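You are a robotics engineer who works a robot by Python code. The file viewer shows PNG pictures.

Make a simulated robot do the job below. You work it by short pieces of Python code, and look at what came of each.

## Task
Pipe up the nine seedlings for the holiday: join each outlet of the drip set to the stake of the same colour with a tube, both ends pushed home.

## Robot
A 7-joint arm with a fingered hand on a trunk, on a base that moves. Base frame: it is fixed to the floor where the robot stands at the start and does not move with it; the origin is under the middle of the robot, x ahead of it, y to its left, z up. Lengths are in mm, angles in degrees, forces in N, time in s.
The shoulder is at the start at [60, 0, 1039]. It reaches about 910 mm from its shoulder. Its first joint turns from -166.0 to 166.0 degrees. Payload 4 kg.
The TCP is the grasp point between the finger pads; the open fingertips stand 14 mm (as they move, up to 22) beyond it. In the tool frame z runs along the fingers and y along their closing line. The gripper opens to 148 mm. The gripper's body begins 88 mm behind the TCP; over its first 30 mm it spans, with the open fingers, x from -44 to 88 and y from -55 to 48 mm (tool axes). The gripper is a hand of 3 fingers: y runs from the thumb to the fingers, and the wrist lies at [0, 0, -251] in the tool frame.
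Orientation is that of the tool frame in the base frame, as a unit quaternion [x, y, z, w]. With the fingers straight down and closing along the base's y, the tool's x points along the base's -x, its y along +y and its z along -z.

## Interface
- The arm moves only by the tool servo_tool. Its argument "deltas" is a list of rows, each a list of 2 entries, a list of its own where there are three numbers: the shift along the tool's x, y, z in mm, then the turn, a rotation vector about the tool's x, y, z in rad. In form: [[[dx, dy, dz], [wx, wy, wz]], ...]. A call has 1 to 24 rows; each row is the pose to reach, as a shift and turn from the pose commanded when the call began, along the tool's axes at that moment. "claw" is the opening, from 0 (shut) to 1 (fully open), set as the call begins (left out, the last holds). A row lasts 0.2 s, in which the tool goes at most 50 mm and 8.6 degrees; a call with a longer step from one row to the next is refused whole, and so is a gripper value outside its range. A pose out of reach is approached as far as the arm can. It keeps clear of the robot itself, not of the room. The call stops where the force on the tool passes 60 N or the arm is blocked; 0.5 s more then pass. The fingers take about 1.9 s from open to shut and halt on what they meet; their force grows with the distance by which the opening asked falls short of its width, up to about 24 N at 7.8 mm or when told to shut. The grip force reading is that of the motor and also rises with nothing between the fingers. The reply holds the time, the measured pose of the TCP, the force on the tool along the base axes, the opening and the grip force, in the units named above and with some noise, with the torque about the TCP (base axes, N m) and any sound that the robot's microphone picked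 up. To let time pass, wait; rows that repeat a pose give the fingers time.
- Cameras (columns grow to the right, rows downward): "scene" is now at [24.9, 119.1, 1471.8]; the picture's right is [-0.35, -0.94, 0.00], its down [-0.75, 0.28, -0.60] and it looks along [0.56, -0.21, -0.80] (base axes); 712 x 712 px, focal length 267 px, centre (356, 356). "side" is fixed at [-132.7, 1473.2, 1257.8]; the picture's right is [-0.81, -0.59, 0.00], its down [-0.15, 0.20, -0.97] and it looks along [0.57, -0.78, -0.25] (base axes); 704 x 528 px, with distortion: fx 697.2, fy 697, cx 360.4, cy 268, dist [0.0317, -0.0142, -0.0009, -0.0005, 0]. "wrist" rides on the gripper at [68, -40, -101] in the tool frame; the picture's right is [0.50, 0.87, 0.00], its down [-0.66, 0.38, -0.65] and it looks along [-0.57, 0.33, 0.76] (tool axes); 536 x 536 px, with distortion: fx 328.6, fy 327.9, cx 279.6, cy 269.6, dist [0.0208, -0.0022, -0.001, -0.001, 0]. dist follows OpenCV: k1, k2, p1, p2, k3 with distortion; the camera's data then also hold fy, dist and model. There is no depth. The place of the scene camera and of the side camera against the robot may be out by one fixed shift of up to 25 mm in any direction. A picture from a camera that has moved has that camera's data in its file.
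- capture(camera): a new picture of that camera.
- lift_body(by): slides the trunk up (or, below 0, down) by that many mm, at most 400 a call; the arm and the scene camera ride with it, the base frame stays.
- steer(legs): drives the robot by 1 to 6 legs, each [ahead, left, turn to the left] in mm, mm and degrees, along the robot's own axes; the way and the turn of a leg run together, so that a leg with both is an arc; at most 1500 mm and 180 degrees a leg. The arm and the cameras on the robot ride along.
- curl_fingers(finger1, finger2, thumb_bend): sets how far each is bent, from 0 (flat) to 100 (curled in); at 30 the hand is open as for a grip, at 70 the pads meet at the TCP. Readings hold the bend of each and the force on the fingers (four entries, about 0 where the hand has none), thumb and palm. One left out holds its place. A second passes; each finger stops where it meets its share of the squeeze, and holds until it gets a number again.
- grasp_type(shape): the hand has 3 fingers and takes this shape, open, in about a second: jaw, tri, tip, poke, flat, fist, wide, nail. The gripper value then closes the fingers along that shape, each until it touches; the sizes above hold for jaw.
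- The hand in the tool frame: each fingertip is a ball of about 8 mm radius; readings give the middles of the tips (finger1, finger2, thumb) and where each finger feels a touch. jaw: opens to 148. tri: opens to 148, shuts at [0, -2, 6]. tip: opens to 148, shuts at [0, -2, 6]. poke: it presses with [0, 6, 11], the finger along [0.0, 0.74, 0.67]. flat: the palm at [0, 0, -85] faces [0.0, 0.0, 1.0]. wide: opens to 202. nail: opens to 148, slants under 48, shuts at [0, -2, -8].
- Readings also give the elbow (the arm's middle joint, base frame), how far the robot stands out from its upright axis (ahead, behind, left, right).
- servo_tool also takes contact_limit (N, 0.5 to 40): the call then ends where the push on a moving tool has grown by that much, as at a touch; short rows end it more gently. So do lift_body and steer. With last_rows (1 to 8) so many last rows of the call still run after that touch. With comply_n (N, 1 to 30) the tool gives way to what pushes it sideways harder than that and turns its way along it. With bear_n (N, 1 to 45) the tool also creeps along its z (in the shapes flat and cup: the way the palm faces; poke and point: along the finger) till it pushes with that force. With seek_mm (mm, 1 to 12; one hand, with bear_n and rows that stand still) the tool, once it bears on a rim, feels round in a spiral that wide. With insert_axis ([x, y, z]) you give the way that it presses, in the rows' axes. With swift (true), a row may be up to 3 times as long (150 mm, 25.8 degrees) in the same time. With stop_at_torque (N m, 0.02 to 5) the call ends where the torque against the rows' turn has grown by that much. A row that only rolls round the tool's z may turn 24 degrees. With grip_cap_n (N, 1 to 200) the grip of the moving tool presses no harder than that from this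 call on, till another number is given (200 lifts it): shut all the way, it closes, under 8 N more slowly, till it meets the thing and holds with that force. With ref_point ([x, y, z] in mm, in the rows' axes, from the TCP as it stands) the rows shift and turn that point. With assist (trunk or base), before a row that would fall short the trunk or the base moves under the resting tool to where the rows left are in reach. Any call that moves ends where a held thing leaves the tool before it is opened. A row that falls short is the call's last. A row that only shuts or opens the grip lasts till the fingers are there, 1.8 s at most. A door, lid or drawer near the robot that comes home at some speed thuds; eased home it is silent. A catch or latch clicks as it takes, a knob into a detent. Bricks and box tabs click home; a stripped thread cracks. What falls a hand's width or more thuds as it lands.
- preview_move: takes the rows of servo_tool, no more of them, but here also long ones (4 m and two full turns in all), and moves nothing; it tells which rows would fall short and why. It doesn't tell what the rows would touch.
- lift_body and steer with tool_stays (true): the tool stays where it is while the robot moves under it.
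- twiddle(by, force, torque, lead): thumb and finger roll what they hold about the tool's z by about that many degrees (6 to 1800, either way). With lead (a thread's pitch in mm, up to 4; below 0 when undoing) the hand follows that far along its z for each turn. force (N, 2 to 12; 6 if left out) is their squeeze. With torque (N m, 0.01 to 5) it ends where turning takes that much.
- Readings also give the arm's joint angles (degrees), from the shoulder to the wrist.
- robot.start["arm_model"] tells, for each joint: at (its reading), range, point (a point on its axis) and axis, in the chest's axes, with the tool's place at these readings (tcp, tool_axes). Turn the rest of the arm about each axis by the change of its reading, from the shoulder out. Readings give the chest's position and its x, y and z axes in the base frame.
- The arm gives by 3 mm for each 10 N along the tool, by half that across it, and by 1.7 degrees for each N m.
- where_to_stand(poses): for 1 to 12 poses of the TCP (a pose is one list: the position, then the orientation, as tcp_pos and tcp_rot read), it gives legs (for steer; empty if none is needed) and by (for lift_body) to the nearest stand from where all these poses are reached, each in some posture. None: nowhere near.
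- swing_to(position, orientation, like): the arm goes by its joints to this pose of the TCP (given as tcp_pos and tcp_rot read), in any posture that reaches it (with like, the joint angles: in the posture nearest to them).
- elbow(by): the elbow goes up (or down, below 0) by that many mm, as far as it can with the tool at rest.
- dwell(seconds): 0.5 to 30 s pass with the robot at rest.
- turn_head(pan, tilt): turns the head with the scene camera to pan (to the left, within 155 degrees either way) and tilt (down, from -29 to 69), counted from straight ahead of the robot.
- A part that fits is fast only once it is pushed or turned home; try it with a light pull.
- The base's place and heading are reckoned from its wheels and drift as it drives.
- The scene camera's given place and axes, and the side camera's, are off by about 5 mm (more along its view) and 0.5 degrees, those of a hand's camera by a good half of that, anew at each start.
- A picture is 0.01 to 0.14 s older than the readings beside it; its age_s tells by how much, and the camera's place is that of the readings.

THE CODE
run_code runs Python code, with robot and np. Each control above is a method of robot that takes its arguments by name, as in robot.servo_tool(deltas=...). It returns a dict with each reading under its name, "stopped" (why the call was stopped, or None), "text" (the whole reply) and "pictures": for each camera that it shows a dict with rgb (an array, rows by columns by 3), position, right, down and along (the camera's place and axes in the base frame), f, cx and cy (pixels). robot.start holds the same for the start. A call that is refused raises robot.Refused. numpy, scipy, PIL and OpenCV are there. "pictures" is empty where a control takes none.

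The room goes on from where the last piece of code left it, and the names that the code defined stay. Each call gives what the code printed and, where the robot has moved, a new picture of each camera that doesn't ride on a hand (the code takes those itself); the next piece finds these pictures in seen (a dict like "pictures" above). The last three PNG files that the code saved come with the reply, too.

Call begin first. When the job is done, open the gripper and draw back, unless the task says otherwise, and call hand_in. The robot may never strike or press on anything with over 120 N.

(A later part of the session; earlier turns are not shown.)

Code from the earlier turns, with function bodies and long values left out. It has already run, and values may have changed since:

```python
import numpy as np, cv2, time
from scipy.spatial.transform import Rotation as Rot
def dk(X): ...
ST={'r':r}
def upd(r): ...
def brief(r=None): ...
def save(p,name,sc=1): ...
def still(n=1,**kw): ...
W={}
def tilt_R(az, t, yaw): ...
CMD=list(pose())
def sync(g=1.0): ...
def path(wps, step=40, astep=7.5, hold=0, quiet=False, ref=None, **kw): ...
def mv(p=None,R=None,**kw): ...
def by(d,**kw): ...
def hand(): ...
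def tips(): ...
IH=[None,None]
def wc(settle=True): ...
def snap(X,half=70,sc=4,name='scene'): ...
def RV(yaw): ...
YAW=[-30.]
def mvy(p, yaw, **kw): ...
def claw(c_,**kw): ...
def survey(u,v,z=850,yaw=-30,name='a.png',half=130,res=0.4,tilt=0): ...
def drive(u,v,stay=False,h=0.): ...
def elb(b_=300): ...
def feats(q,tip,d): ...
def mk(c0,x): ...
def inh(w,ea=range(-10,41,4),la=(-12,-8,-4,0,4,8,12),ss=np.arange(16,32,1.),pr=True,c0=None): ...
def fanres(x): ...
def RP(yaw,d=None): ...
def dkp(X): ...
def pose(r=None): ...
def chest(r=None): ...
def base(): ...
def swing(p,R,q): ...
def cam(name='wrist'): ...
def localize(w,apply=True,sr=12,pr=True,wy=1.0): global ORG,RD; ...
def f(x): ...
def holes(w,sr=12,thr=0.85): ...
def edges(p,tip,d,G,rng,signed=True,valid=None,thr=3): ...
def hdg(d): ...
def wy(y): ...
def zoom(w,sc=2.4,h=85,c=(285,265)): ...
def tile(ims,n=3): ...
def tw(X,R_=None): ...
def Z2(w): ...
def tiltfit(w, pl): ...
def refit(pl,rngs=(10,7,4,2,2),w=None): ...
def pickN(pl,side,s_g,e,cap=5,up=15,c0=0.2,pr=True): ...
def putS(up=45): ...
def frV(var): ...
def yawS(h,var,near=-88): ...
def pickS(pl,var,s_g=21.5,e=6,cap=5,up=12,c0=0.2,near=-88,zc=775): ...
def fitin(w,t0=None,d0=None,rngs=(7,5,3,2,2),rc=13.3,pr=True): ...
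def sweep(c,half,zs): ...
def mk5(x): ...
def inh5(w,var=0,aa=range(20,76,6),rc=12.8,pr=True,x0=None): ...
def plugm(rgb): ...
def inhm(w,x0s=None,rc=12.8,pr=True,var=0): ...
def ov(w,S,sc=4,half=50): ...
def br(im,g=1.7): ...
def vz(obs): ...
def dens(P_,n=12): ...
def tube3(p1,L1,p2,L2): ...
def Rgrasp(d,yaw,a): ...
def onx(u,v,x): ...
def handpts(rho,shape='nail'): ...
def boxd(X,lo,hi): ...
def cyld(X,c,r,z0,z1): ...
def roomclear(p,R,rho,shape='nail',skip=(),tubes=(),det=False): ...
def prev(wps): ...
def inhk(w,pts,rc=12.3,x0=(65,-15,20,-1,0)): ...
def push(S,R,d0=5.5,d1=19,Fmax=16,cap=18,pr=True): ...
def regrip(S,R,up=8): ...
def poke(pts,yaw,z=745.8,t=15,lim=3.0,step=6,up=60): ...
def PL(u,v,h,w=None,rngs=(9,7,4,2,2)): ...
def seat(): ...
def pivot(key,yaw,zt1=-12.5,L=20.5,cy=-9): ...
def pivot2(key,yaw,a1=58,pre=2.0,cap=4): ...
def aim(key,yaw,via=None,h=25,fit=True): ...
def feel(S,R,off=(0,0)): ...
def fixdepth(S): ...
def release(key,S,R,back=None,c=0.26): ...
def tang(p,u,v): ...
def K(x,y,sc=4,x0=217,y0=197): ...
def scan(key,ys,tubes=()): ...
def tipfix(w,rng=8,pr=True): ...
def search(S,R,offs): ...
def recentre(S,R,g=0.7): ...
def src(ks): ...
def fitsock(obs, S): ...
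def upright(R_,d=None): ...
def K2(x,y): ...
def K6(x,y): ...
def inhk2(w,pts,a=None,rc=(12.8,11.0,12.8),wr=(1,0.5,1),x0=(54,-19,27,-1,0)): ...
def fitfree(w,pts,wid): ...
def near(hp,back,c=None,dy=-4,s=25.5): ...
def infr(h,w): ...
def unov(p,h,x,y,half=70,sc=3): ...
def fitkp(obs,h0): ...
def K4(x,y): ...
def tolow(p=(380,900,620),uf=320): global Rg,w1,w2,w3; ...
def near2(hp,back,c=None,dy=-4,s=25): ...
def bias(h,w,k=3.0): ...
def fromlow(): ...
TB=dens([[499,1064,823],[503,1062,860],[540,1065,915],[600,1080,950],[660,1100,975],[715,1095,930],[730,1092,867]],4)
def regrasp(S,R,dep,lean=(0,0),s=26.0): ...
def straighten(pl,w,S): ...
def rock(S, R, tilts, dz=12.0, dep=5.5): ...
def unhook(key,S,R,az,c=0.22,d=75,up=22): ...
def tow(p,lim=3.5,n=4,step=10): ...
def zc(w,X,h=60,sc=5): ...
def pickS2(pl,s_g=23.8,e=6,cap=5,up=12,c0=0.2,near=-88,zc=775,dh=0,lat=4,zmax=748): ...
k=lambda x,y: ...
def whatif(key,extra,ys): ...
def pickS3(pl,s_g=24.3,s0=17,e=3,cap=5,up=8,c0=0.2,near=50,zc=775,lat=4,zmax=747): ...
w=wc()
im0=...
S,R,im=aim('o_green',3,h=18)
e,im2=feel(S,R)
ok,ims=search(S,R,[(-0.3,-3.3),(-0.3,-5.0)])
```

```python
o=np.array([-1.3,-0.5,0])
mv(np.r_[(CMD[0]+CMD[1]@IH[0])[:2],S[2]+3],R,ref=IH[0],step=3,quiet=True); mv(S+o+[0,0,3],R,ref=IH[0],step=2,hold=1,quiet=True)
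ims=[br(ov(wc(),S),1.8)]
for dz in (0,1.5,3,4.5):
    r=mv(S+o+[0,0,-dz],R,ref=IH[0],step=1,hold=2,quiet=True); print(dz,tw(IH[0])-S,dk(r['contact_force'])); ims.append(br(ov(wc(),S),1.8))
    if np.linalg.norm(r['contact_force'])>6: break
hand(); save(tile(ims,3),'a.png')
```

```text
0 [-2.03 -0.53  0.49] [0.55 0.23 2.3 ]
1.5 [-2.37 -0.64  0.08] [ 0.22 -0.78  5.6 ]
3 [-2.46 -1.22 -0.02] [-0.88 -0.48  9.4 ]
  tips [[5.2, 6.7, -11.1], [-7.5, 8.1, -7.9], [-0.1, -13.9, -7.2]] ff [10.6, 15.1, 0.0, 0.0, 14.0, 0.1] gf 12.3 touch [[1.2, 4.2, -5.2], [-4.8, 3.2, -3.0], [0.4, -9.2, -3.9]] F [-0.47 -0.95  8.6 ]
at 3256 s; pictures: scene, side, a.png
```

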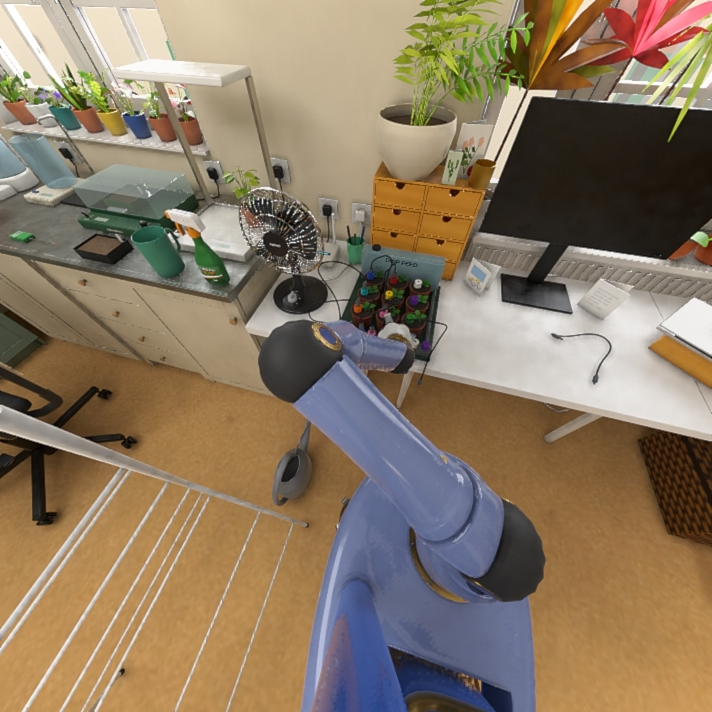

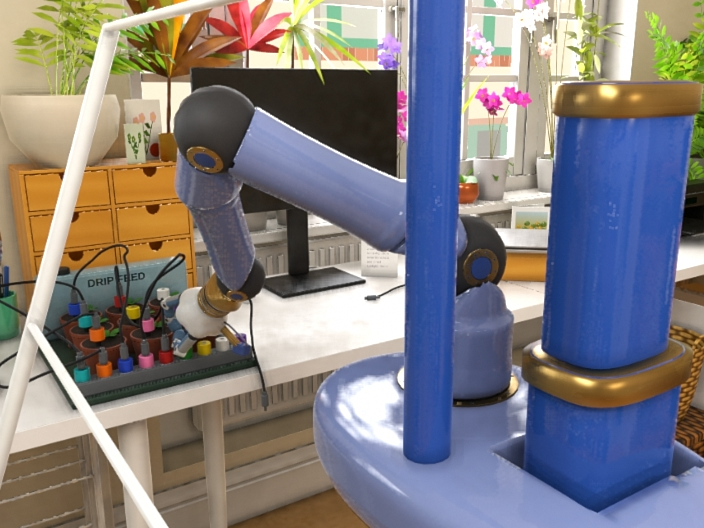

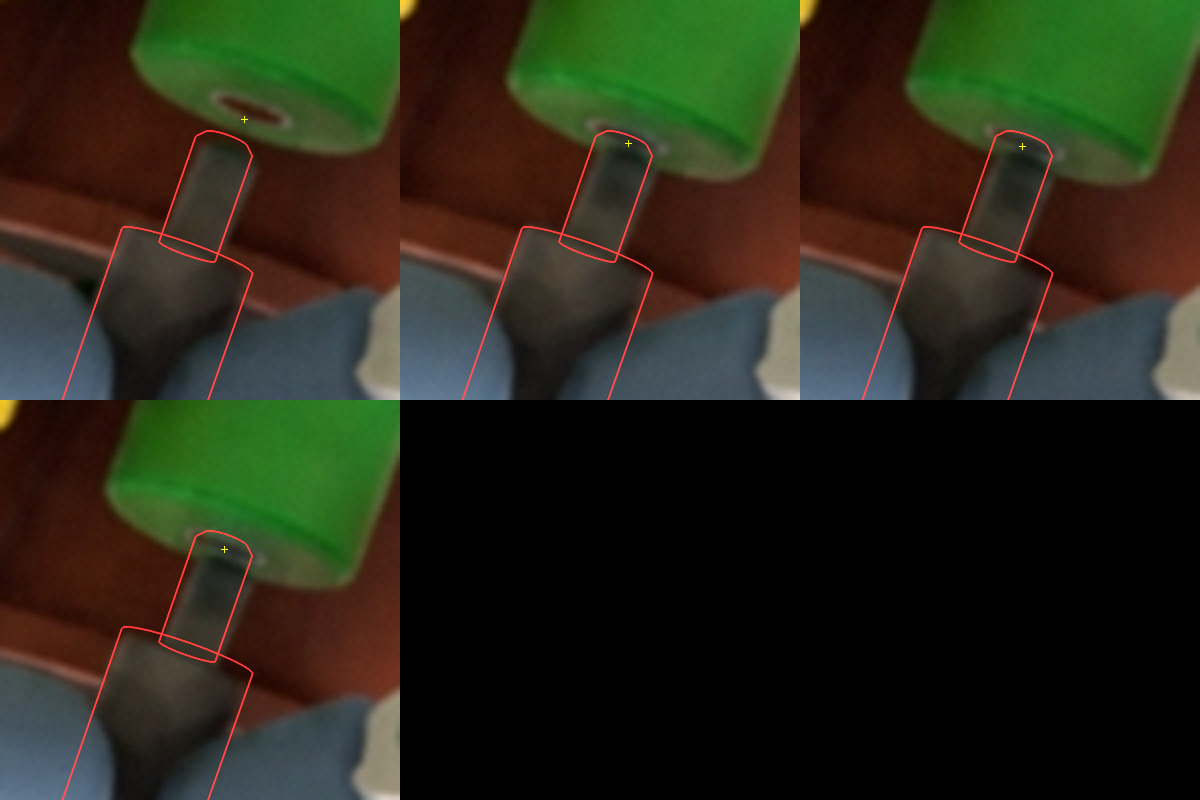

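```python
mv(S+o+[0,0,3],R,ref=IH[0],step=2,quiet=True)
ok,ims=search(S,R,[(0.4,-6.3),(0.4,-7.8)]); print(ok); save(tile(ims,3),'a.png'); hand(); save(br(zoom(wc(),4,75,(285,245)),1.8),'b.png')
```

```text
t 3264.8 pos [498.65 960.56 819.66] F [ 1.05 -0.43  1.3 ] w 6.1 gf 12.1 q [-75, 56, -53, 129, -8, -36, -27] stop stopped in row 7: the force on the tool changed by as much as was asked; the commanded pose now lies on the row's line, as far along as the tool got 
(0.4, -6.3) tip [-4.92 -2.17 -0.51]
t 3268.7 pos [495.58 960.91 820.46] F [ 0.9 -0.6  2.5] w 5.8 gf 11.8 q [-75, 56, -53, 130, -8, -37, -27] stop stopped in row 6: the force on the tool changed by as much as was asked; the commanded pose now lies on the row's line, as far along as the tool got 
(0.4, -7.8) tip [-8.03 -1.67  0.27]
False
  tips [[1.0, 0.4, -15.4], [-7.4, 9.6, -7.0], [0.3, -13.2, -7.8]] ff [7.8, 12.5, 0.0, 0.0, 10.7, 0.0] gf 12.0 touch [[-3.5, -1.3, -9.8], [-6.0, 3.5, -2.5], [-1.9, -8.1, -5.0]] F [0.01 0.22 2.  ]
at 3270 s; pictures: scene, side, a.png, b.png
```

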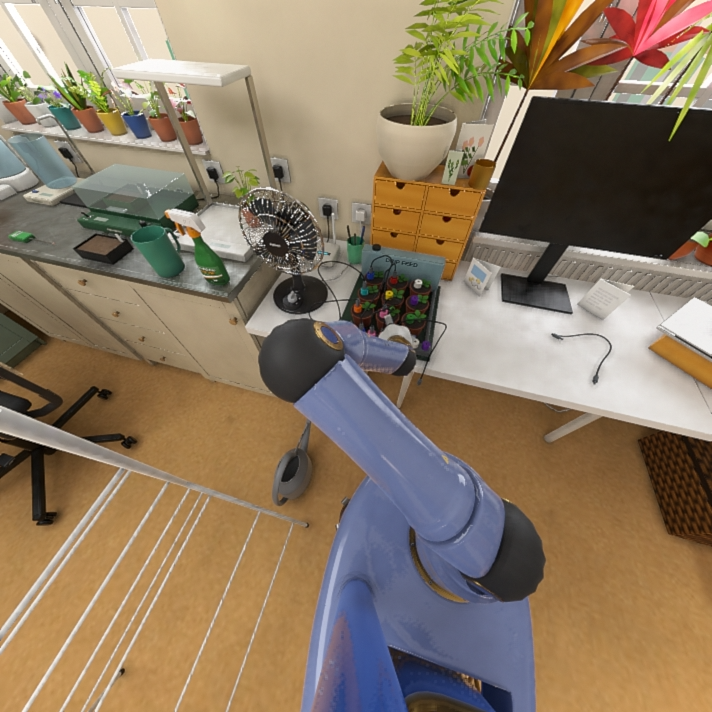

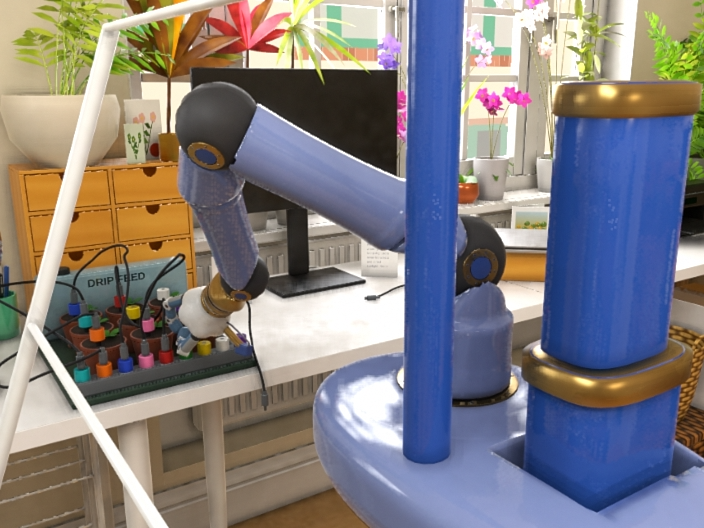

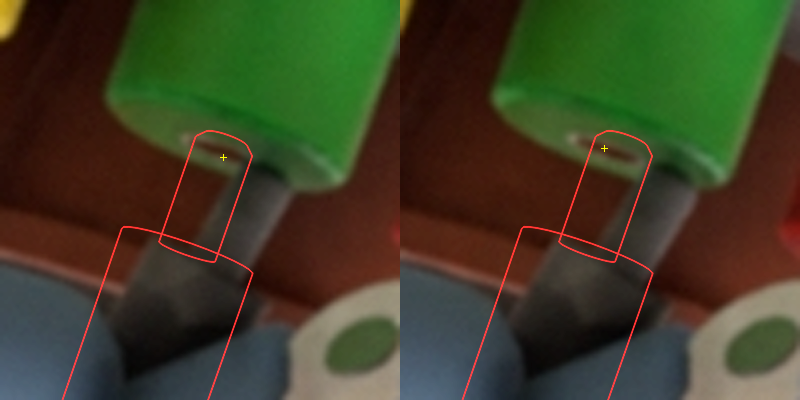

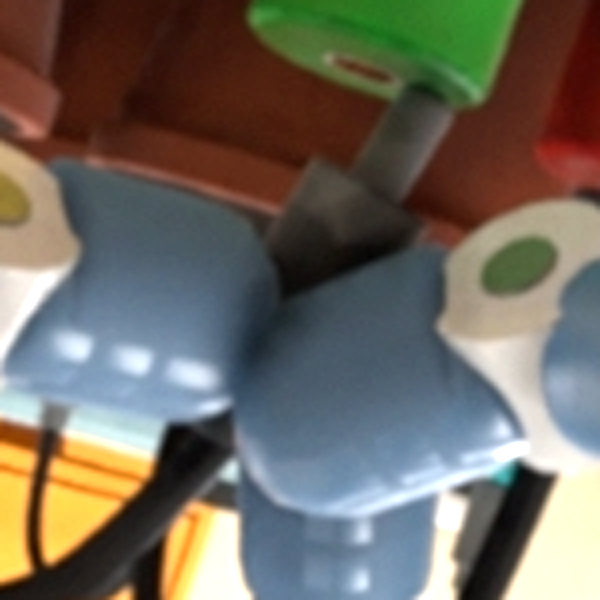

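```python
r=by([-5,-10,35],step=8,quiet=True,claw=0,grip_cap_n=8); hand()
r=mv([505,830,865],step=15,quiet=True); 
r=mv([600,720,830],tilt_R(185,15,-10),step=15,quiet=True); YAW[0]=-10; hand()
r=mv([640,660,790],RV(-20),step=15,quiet=True); YAW[0]=-20; hand(); save(wc(),'a.png',1.2)
```

```text
tips [[2.6, 1.3, -13.9], [-7.4, 9.6, -7.0], [0.3, -12.1, -8.2]] ff [6.9, 10.5, 0.1, 0.0, 9.4, 0.1] gf 8.1 touch [[-2.0, -2.3, -8.9], [-6.6, 3.0, -1.8], [-1.8, -6.4, -5.2]] F [ 0.98  0.52 -0.8 ]
  tips [[5.4, 1.9, -9.7], [-8.1, 5.3, -7.6], [0.0, -12.4, -6.8]] ff [0.0, 0.0, 0.0, 0.0, 0.1, 0.1] gf 5.1 touch None F [-1.32  0.31 -0.8 ]
t 3277.3 pos [598.52 719.86 830.26] F [0.29 0.34 0.  ] w 0.0 gf 8.1 q [-26, 57, -53, 84, -119, -52, 58] stop stopped in row 1: the held thing left the tool; the commanded pose is now the measured one 
['heard: thud']
  tips [[4.8, 3.1, -8.4], [-7.4, 3.7, -6.6], [-0.1, -7.6, -7.8]] ff [0.0, 0.0, 0.1, 0.0, 0.1, 0.0] gf 8.1 touch None F [0.29 0.34 0.  ]
at 3278 s; pictures: scene, side, a.png
```

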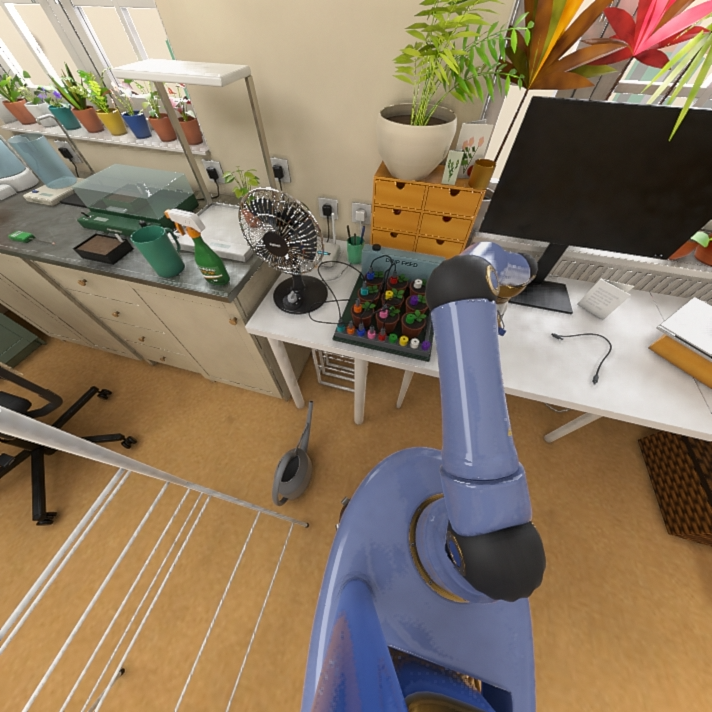

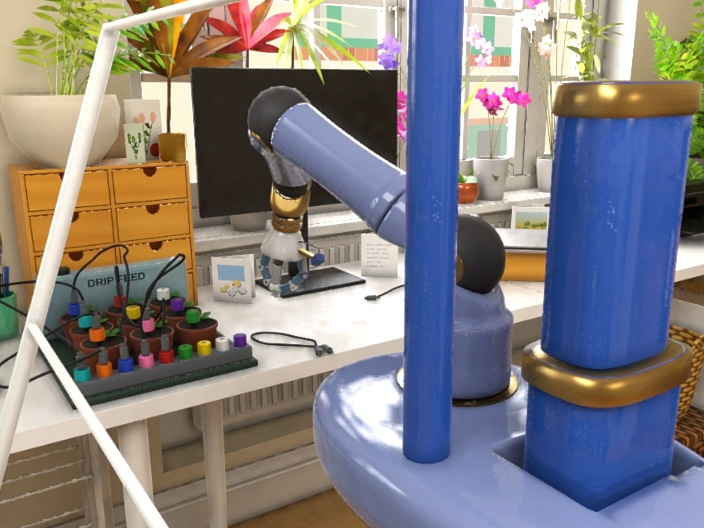

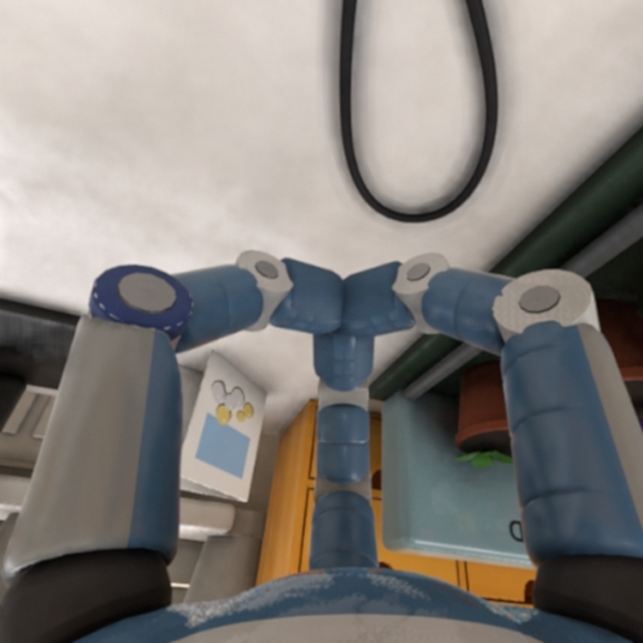

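```python
by([0,0,60],quiet=True,claw=0.7,grip_cap_n=200)
r=mv([520,690,880],RV(-20),step=20); YAW[0]=-20
drive(40,720,stay=True); elb(250)
survey(520,690,850,-20,half=120,res=0.35); brief(ST['r'])
```

```text
t 3280.3 pos [518.39 690.63 882.16] F [0.04 0.67 0.8 ] w 101.7 gf 0.1 q [-28, 54, -62, 85, -132, -71, 72] stop None 
base (array([ 35.98, 716.1 ]), 0.7307135315716415) None
t 3284.8 pos [517.58 690.5  880.76] F [-0.52  0.21 -0.2 ] w 101.7 gf 0.1 q [-26, 28, -38, 111, -158, -50, 88] stop None 
t 3286.9 pos [469.74 683.58 849.56] F [-0.13  0.05  1.2 ] w 117.7 gf 0.1 q [-34, 27, -48, 123, -149, -42, 76] stop None
at 3287 s; pictures: scene, side, a.png
```

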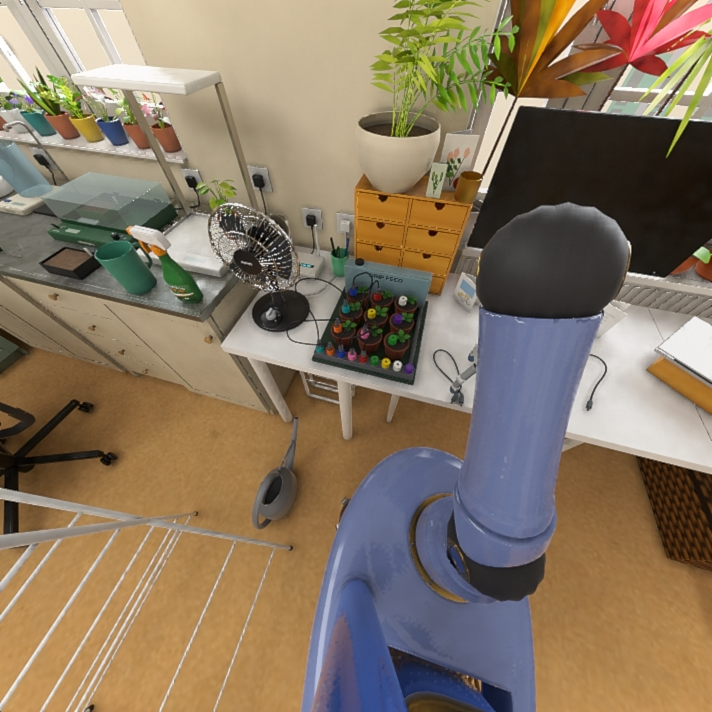

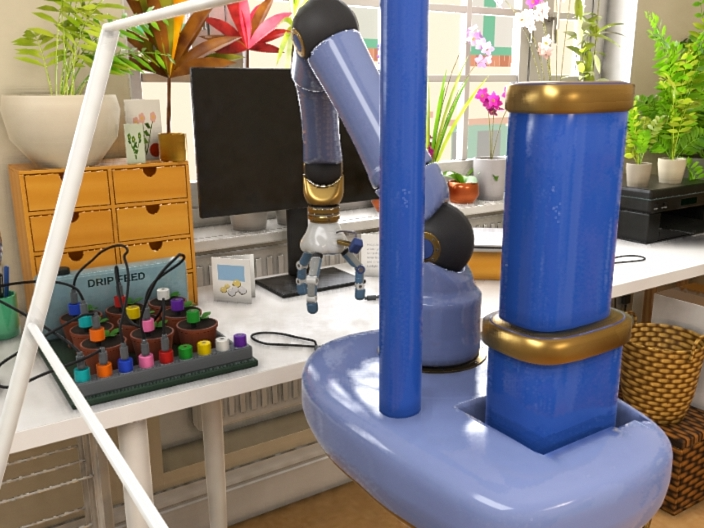

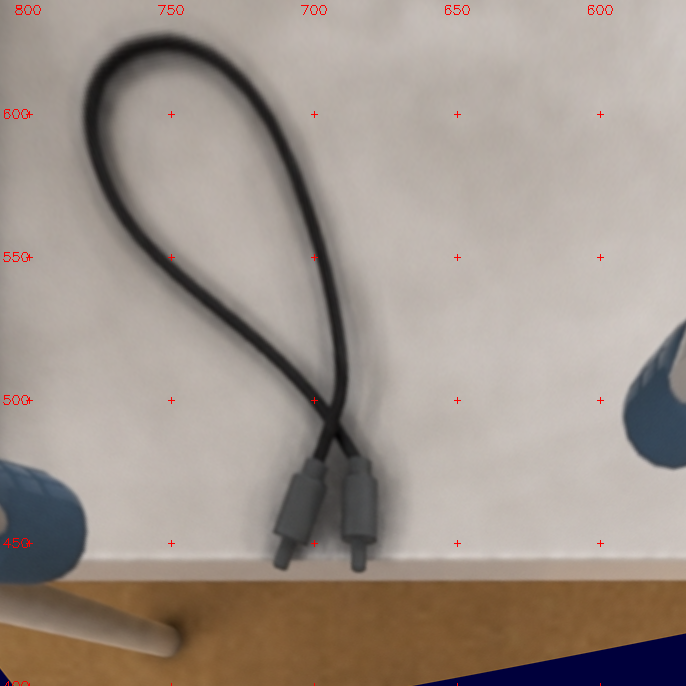

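```python
r=mv([480,700,1050],RV(-20),step=30,quiet=True)
r0=ST['r']; r=upd(robot.swing_to(position=list(r0['tcp_pos']),orientation=list(r0['tcp_rot']),like=[0,10,0,110,0,60,-68])); sync(); brief(r)
r=mvy([560,800,930],10,step=25,quiet=True); w=wc(); localize(w,sr=20); w=wc(); localize(w); brief(ST['r'])
```

```text
Traceback (most recent call last):
  File "code371", line 2, in <module>
    r0=ST['r']; r=upd(robot.swing_to(position=list(r0['tcp_pos']),orientation=list(r0['tcp_rot']),like=[0,10,0,110,0,60,-68])); sync(); brief(r)
                      ~~~~~~~~~~~~~~^^^^^^^^^^^^^^^^^^^^^^^^^^^^^^^^^^^^^^^^^^^^^^^^^^^^^^^^^^^^^^^^^^^^^^^^^^^^^^^^^^^^^^^^^
Refused: it found no way there; nothing moved
at 3289 s; pictures: scene, side
```

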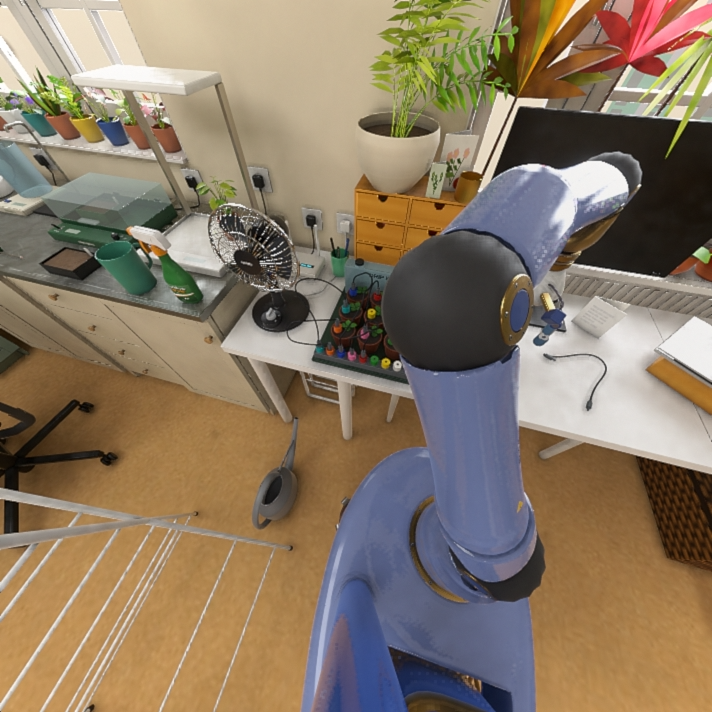

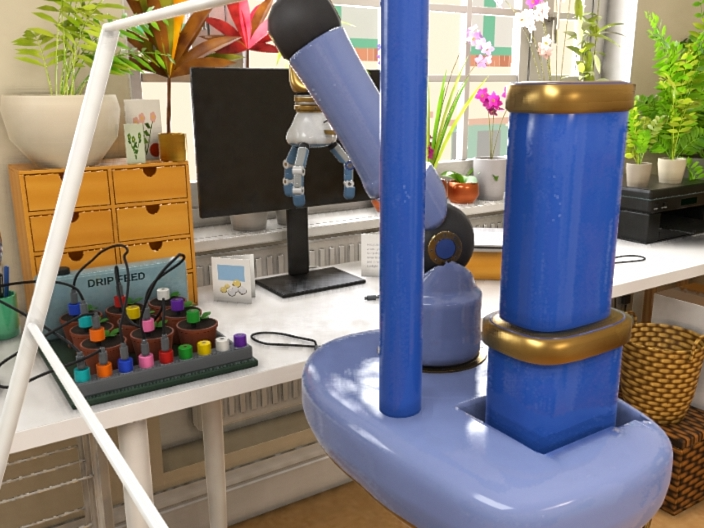

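```python
def unflip():
    p,R=pose(); wr=p-251*R[:,2]; el=dkp(ST['r']['elbow']); f=(wr-el)/np.linalg.norm(wr-el)
    ax=np.cross(R[:,2],f); ang=np.arcsin(np.linalg.norm(ax)) if R[:,2]@f>0 else np.pi-np.arcsin(np.linalg.norm(ax))
    Rn=Rot.from_rotvec(ax/np.linalg.norm(ax)*(ang-np.radians(14))).as_matrix()@R
    print('wrist',wr,'forearm',f,'tcp',wr+251*Rn[:,2])
    r=mv(wr,Rn,ref=[0,0,-251],step=40,astep=5); q=np.array(r['joint angles'],float)
    q2=q.copy(); q2[4]+=180 if q[4]<0 else -180; q2[5]=-q[5]; q2[6]+=180 if q[6]<0 else -180
    r=upd(robot.swing_to(position=list(r['tcp_pos']),orientation=list(r['tcp_rot']),like=q2.tolist())); sync(); brief(r)
    mv(wr,R,ref=[0,0,-251],step=40,astep=5)
elb(200); mv([480,700,980],step=30,quiet=True)
unflip()
```

```text
t 3289.7 pos [ 478.62  700.42 1049.96] F [ 0.48 -0.12  0.6 ] w 117.7 gf 0.0 q [-64, 16, -79, 103, -164, -75, 91] stop None 
wrist [ 480.17  701.34 1228.96] forearm [ 0.85 -0.43 -0.31] tcp [ 670.46  604.85 1096.75]
t 3293.6 pos [ 670.07  602.38 1098.76] F [0.37 0.15 0.1 ] w 117.7 gf 0.0 q [-61, 27, -81, 111, -132, -9, 63] stop None 
t 3297.1 pos [ 670.09  602.07 1099.36] F [-0.33 -0.25 -0.6 ] w 117.7 gf 0.0 q [-61, 27, -81, 111, 48, 9, -117] stop None 
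t 3300.0 pos [478.59 702.03 976.76] F [-1.04  1.19 -0.4 ] w 117.7 gf 0.1 q [-62, 30, -84, 112, 33, 69, -104] stop None
at 3300 s; pictures: scene, side
```

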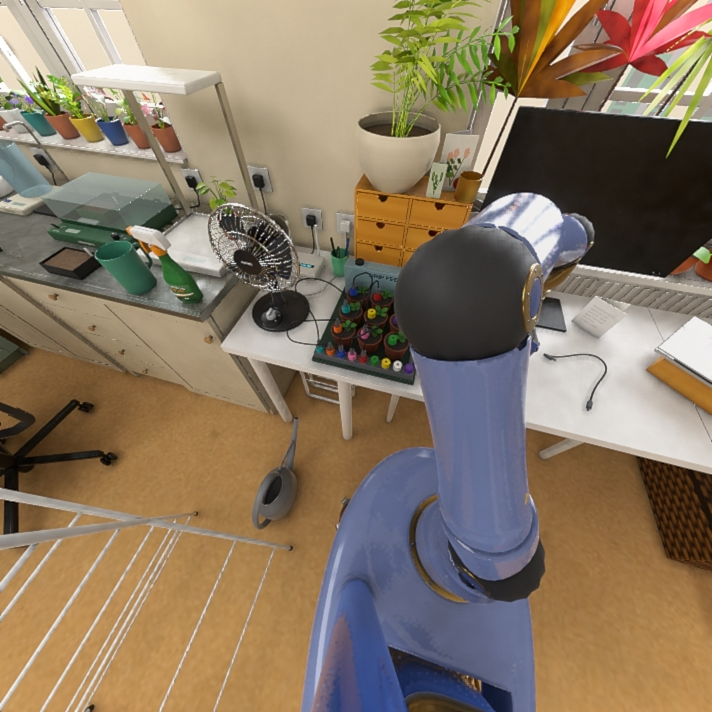

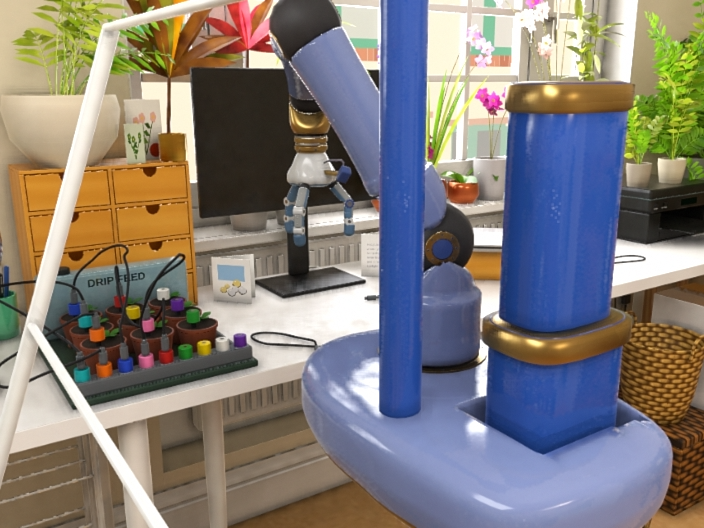

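```python
YAW[0]=-20; r=mvy([560,800,930],10,step=25,quiet=True); drive(90,720,stay=True); elb(150)
w=wc(); localize(w,sr=22); w=wc(); localize(w)
survey(540,720,860,-90,half=130,res=0.4)
```

```text
base (array([ 90.39, 723.39]), 1.1307135315716401) None
t 3305.3 pos [560.42 799.41 930.26] F [-0.42 -0.29 -1.  ] w 117.7 gf 0.0 q [-26, 18, -19, 109, 7, 54, -95] stop None 
loc n 5 shift [-3.42 -1.84 -0.07 -0.06] res 0.24
loc n 5 shift [ 0.06 -0.15 -0.03 -0.01] res 0.23
at 3311 s; pictures: scene, side, a.png
```

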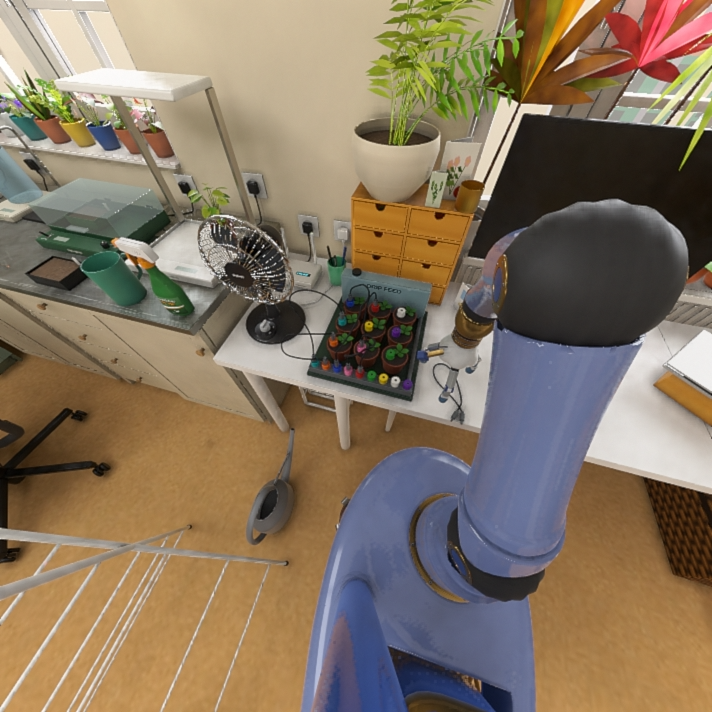

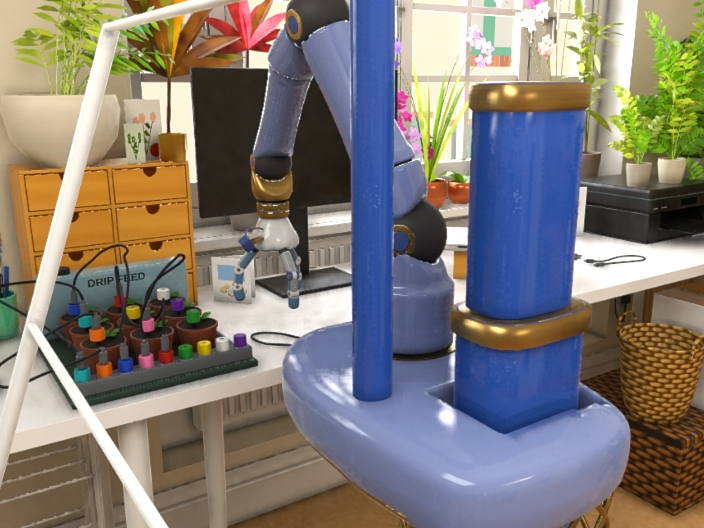

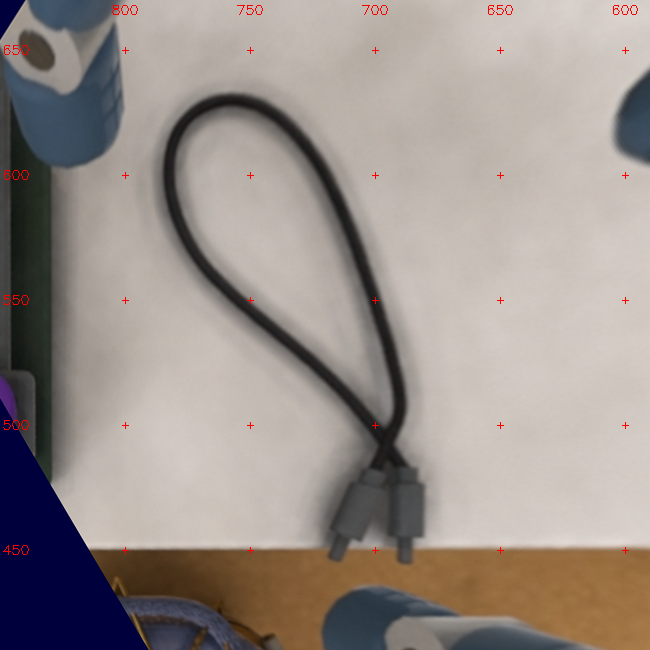

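```python
def poke2(pts,yaw,t=15,lim=3.0,step=6,up=60,gap=1.0):
    if ST['r']['shape']!='jaw': upd(robot.grasp_type(shape='jaw'))
    claw(0.7); ref=tips()[2].copy(); ref[0]=0
    R=tilt_R(-90+yaw,t,yaw); p0=np.r_[pts[0][:2],745.]
    mvy(np.r_[(p0-R@ref)[:2],max(CMD[0][2],745+up)],yaw,quiet=True)
    mv(p0+[0,0,20],R,ref=ref,quiet=True); mv(p0+[0,0,7],R,ref=ref,quiet=True,step=6)
    r=path([(p0-[0,0,6],R)],ref=ref,step=1,contact_limit=2,quiet=True); z=tw(ref)[2]+gap; print('z',z)
    mv(np.r_[pts[0][:2],z+0.3],R,ref=ref,quiet=True)
    r=path([(np.r_[p[:2],z+0.3],R) for p in pts[1:]],ref=ref,step=step,contact_limit=lim,quiet=True)
    by([0,0,up],quiet=True); return r['stopped']
print(poke2([(600,752),(640,756),(730,715)],-180))
survey(600,700,860,-90,half=140,res=0.4)
```

```text
t 3321.9 pos [599.82 697.85 763.76] F [-0.04  0.09  1.4 ] w 103.5 gf 0.0 q [-42, 54, -51, 108, 40, 40, 64] stop stopped in row 12: the force on the tool changed by as much as was asked; the commanded pose now lies on the row's line, as far along as the tool got 
z 742.8724637194343
t 3327.3 pos [692.9  673.3  766.26] F [ 0.5  0.1 -0.9] w 103.5 gf 0.0 q [-31, 63, -50, 84, 37, 51, 68] stop stopped in row 19: the force on the tool changed by as much as was asked; the commanded pose now lies on the row's line, as far along as the tool got 
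stopped in row 19: the force on the tool changed by as much as was asked; the commanded pose now lies on the row's line, as far along as the tool got
at 3333 s; pictures: scene, side, a.png
```

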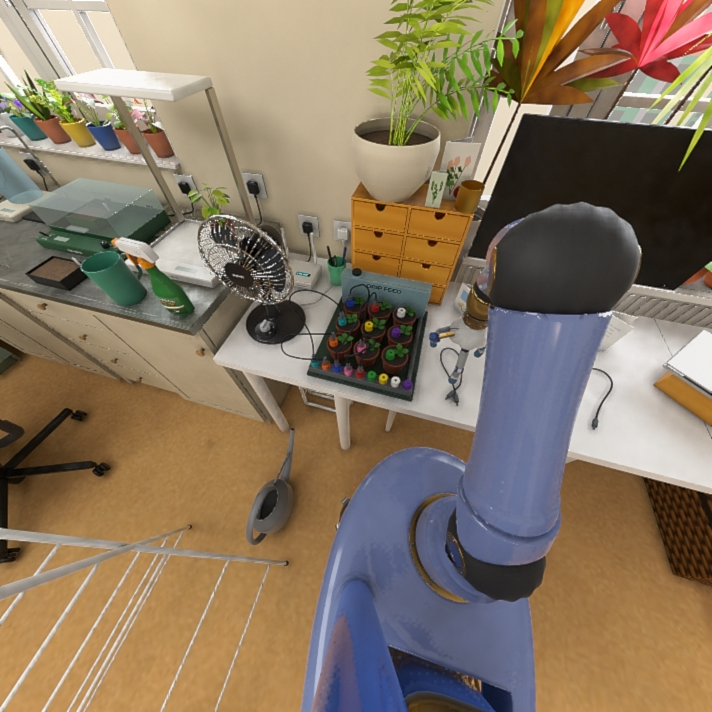

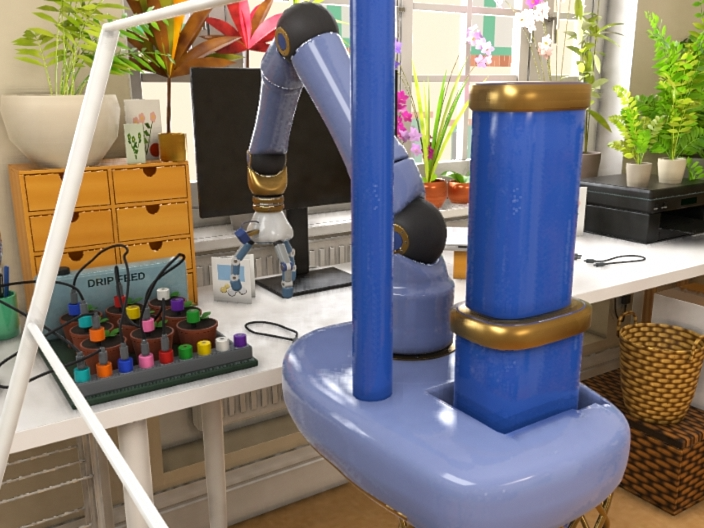

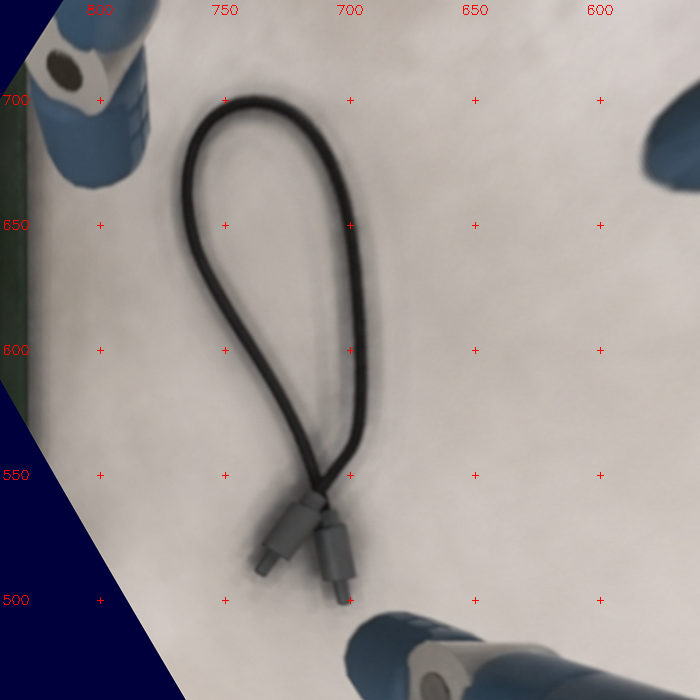

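```python
print(poke2([(600,716),(575,680),(545,610)],-180,gap=1.5))
survey(590,680,860,-90,half=140,res=0.4)
```

```text
t 3342.8 pos [599.5  659.64 765.16] F [ 0.13 -0.05  0.1 ] w 101.5 gf 0.0 q [-36, 53, -49, 108, 38, 38, 60] stop stopped in row 13: the force on the tool changed by as much as was asked; the commanded pose now lies on the row's line, as far along as the tool got 
z 744.7693734077756
None
at 3355 s; pictures: scene, side, a.png
```

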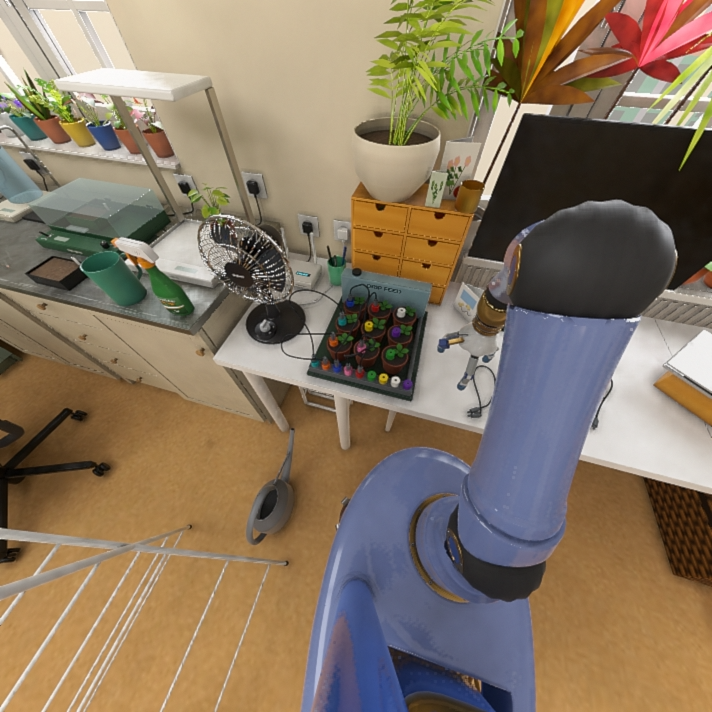

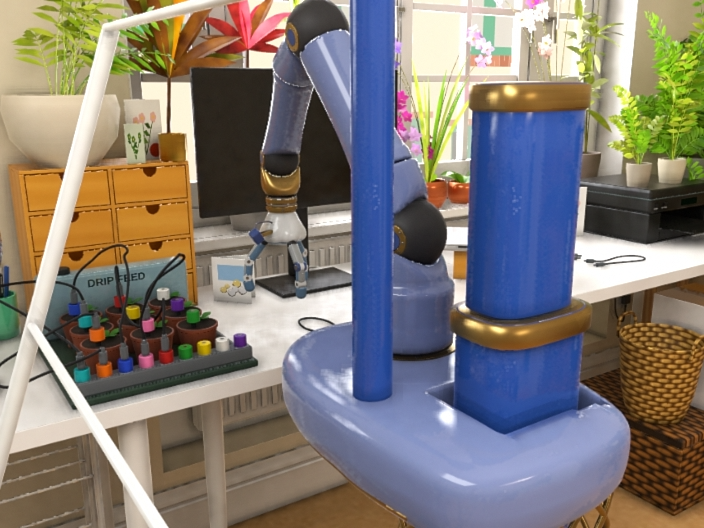

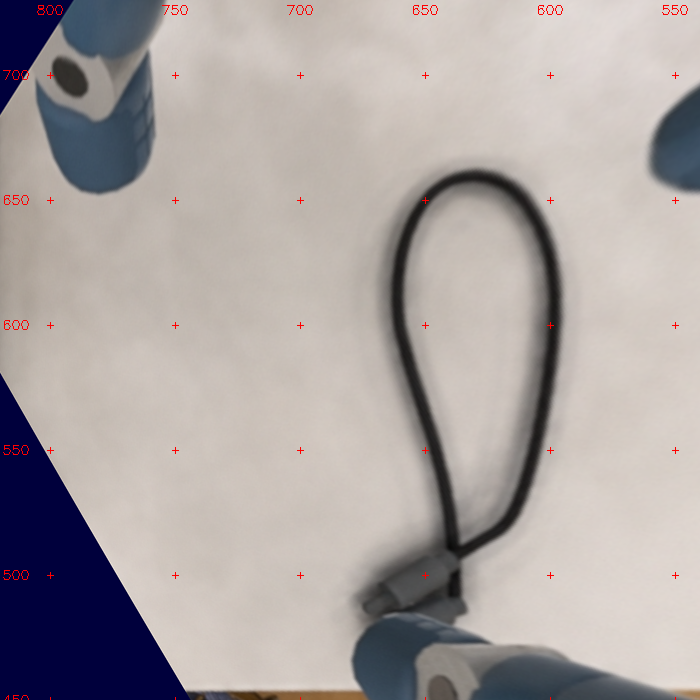

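```python
r=mvy([612,630,800],-30,quiet=True,claw=0.02); claw(0.02)
mv([612,630,762],quiet=True,step=10)
r=path([([612,630,744],None)],step=1,contact_limit=2,quiet=True); z=pose()[0][2]; print(z)
mv([612,630,z+2.0],quiet=True); mv([650,630,z+2.0],step=5,quiet=True,contact_limit=3); ims=[cam('wrist')['rgb']]
for c in (0.15,0.3,0.45,0.6,0.75,0.9):
    r=still(2,claw=c); F=np.linalg.norm(r['contact_force'])
    if F>4: print('F',c,F); break
hand(); upd(robot.dwell(seconds=3)); ims.append(cam('wrist')['rgb']); s0=snap(np.array([600,640,742.]),70,4,'scene')
save(tile(ims,2),'b.png'); save(s0,'a.png')
```

```text
t 3363.6 pos [611.96 628.97 750.16] F [0.09 0.04 1.  ] w 3.7 gf 0.0 q [6, 44, -9, 103, 11, 34, -81] stop stopped in row 14: the force on the tool changed by as much as was asked; the commanded pose now lies on the row's line, as far along as the tool got 
750.1616974090476
  tips [[65.6, 37.0, 6.4], [-64.9, 38.0, 6.0], [0.2, -74.0, 6.4]] ff [0.0, 0.0, 0.1, 0.0, 0.0, 0.0] gf 0.0 touch None F [ 0.19 -1.22  0.3 ]
at 3377 s; pictures: scene, side, b.png, a.png
```

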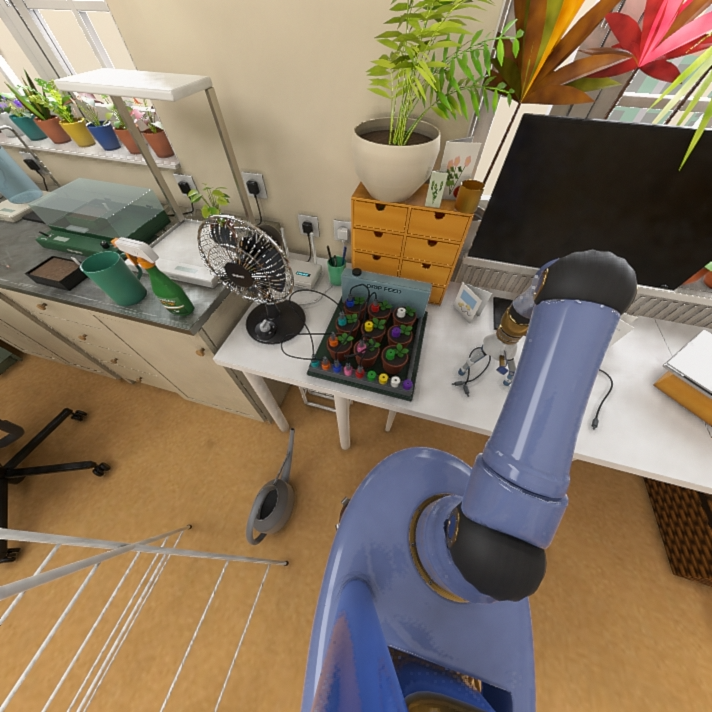

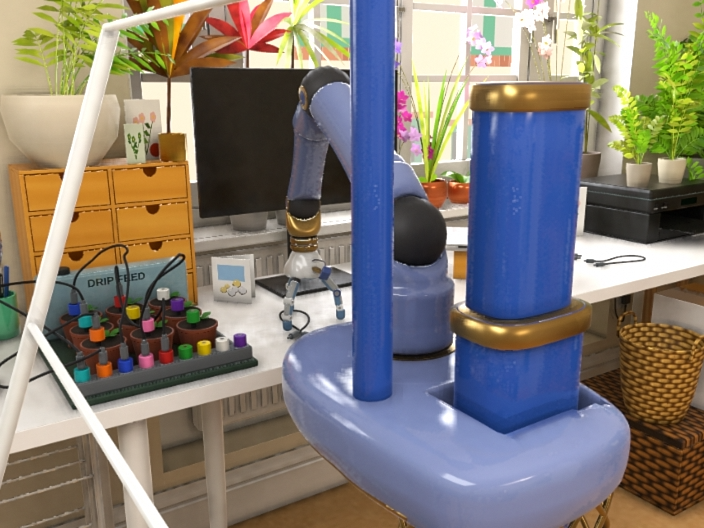

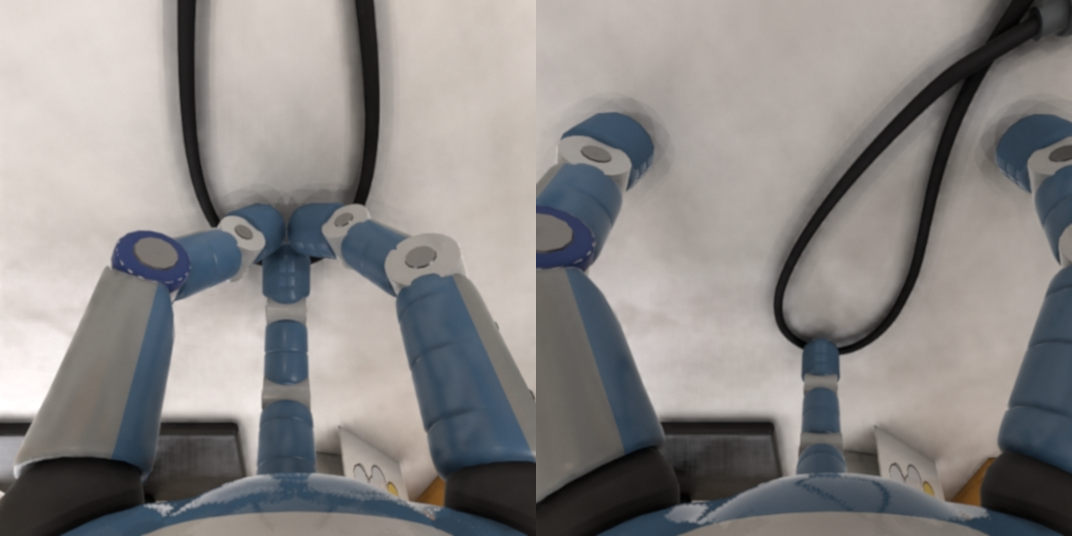

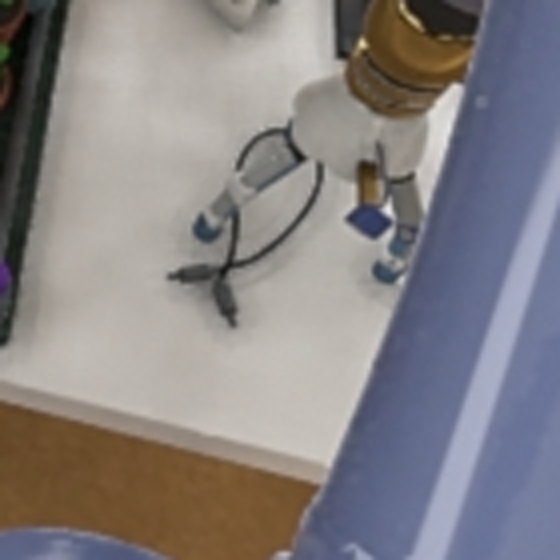

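```python
by([-8,0,50],quiet=True,step=12)
survey(570,680,820,-30,half=70,res=0.2); wa=W['a']; save(wa,'b.png',1.3)
```

```text
at 3381 s; pictures: scene, side, a.png, b.png
```

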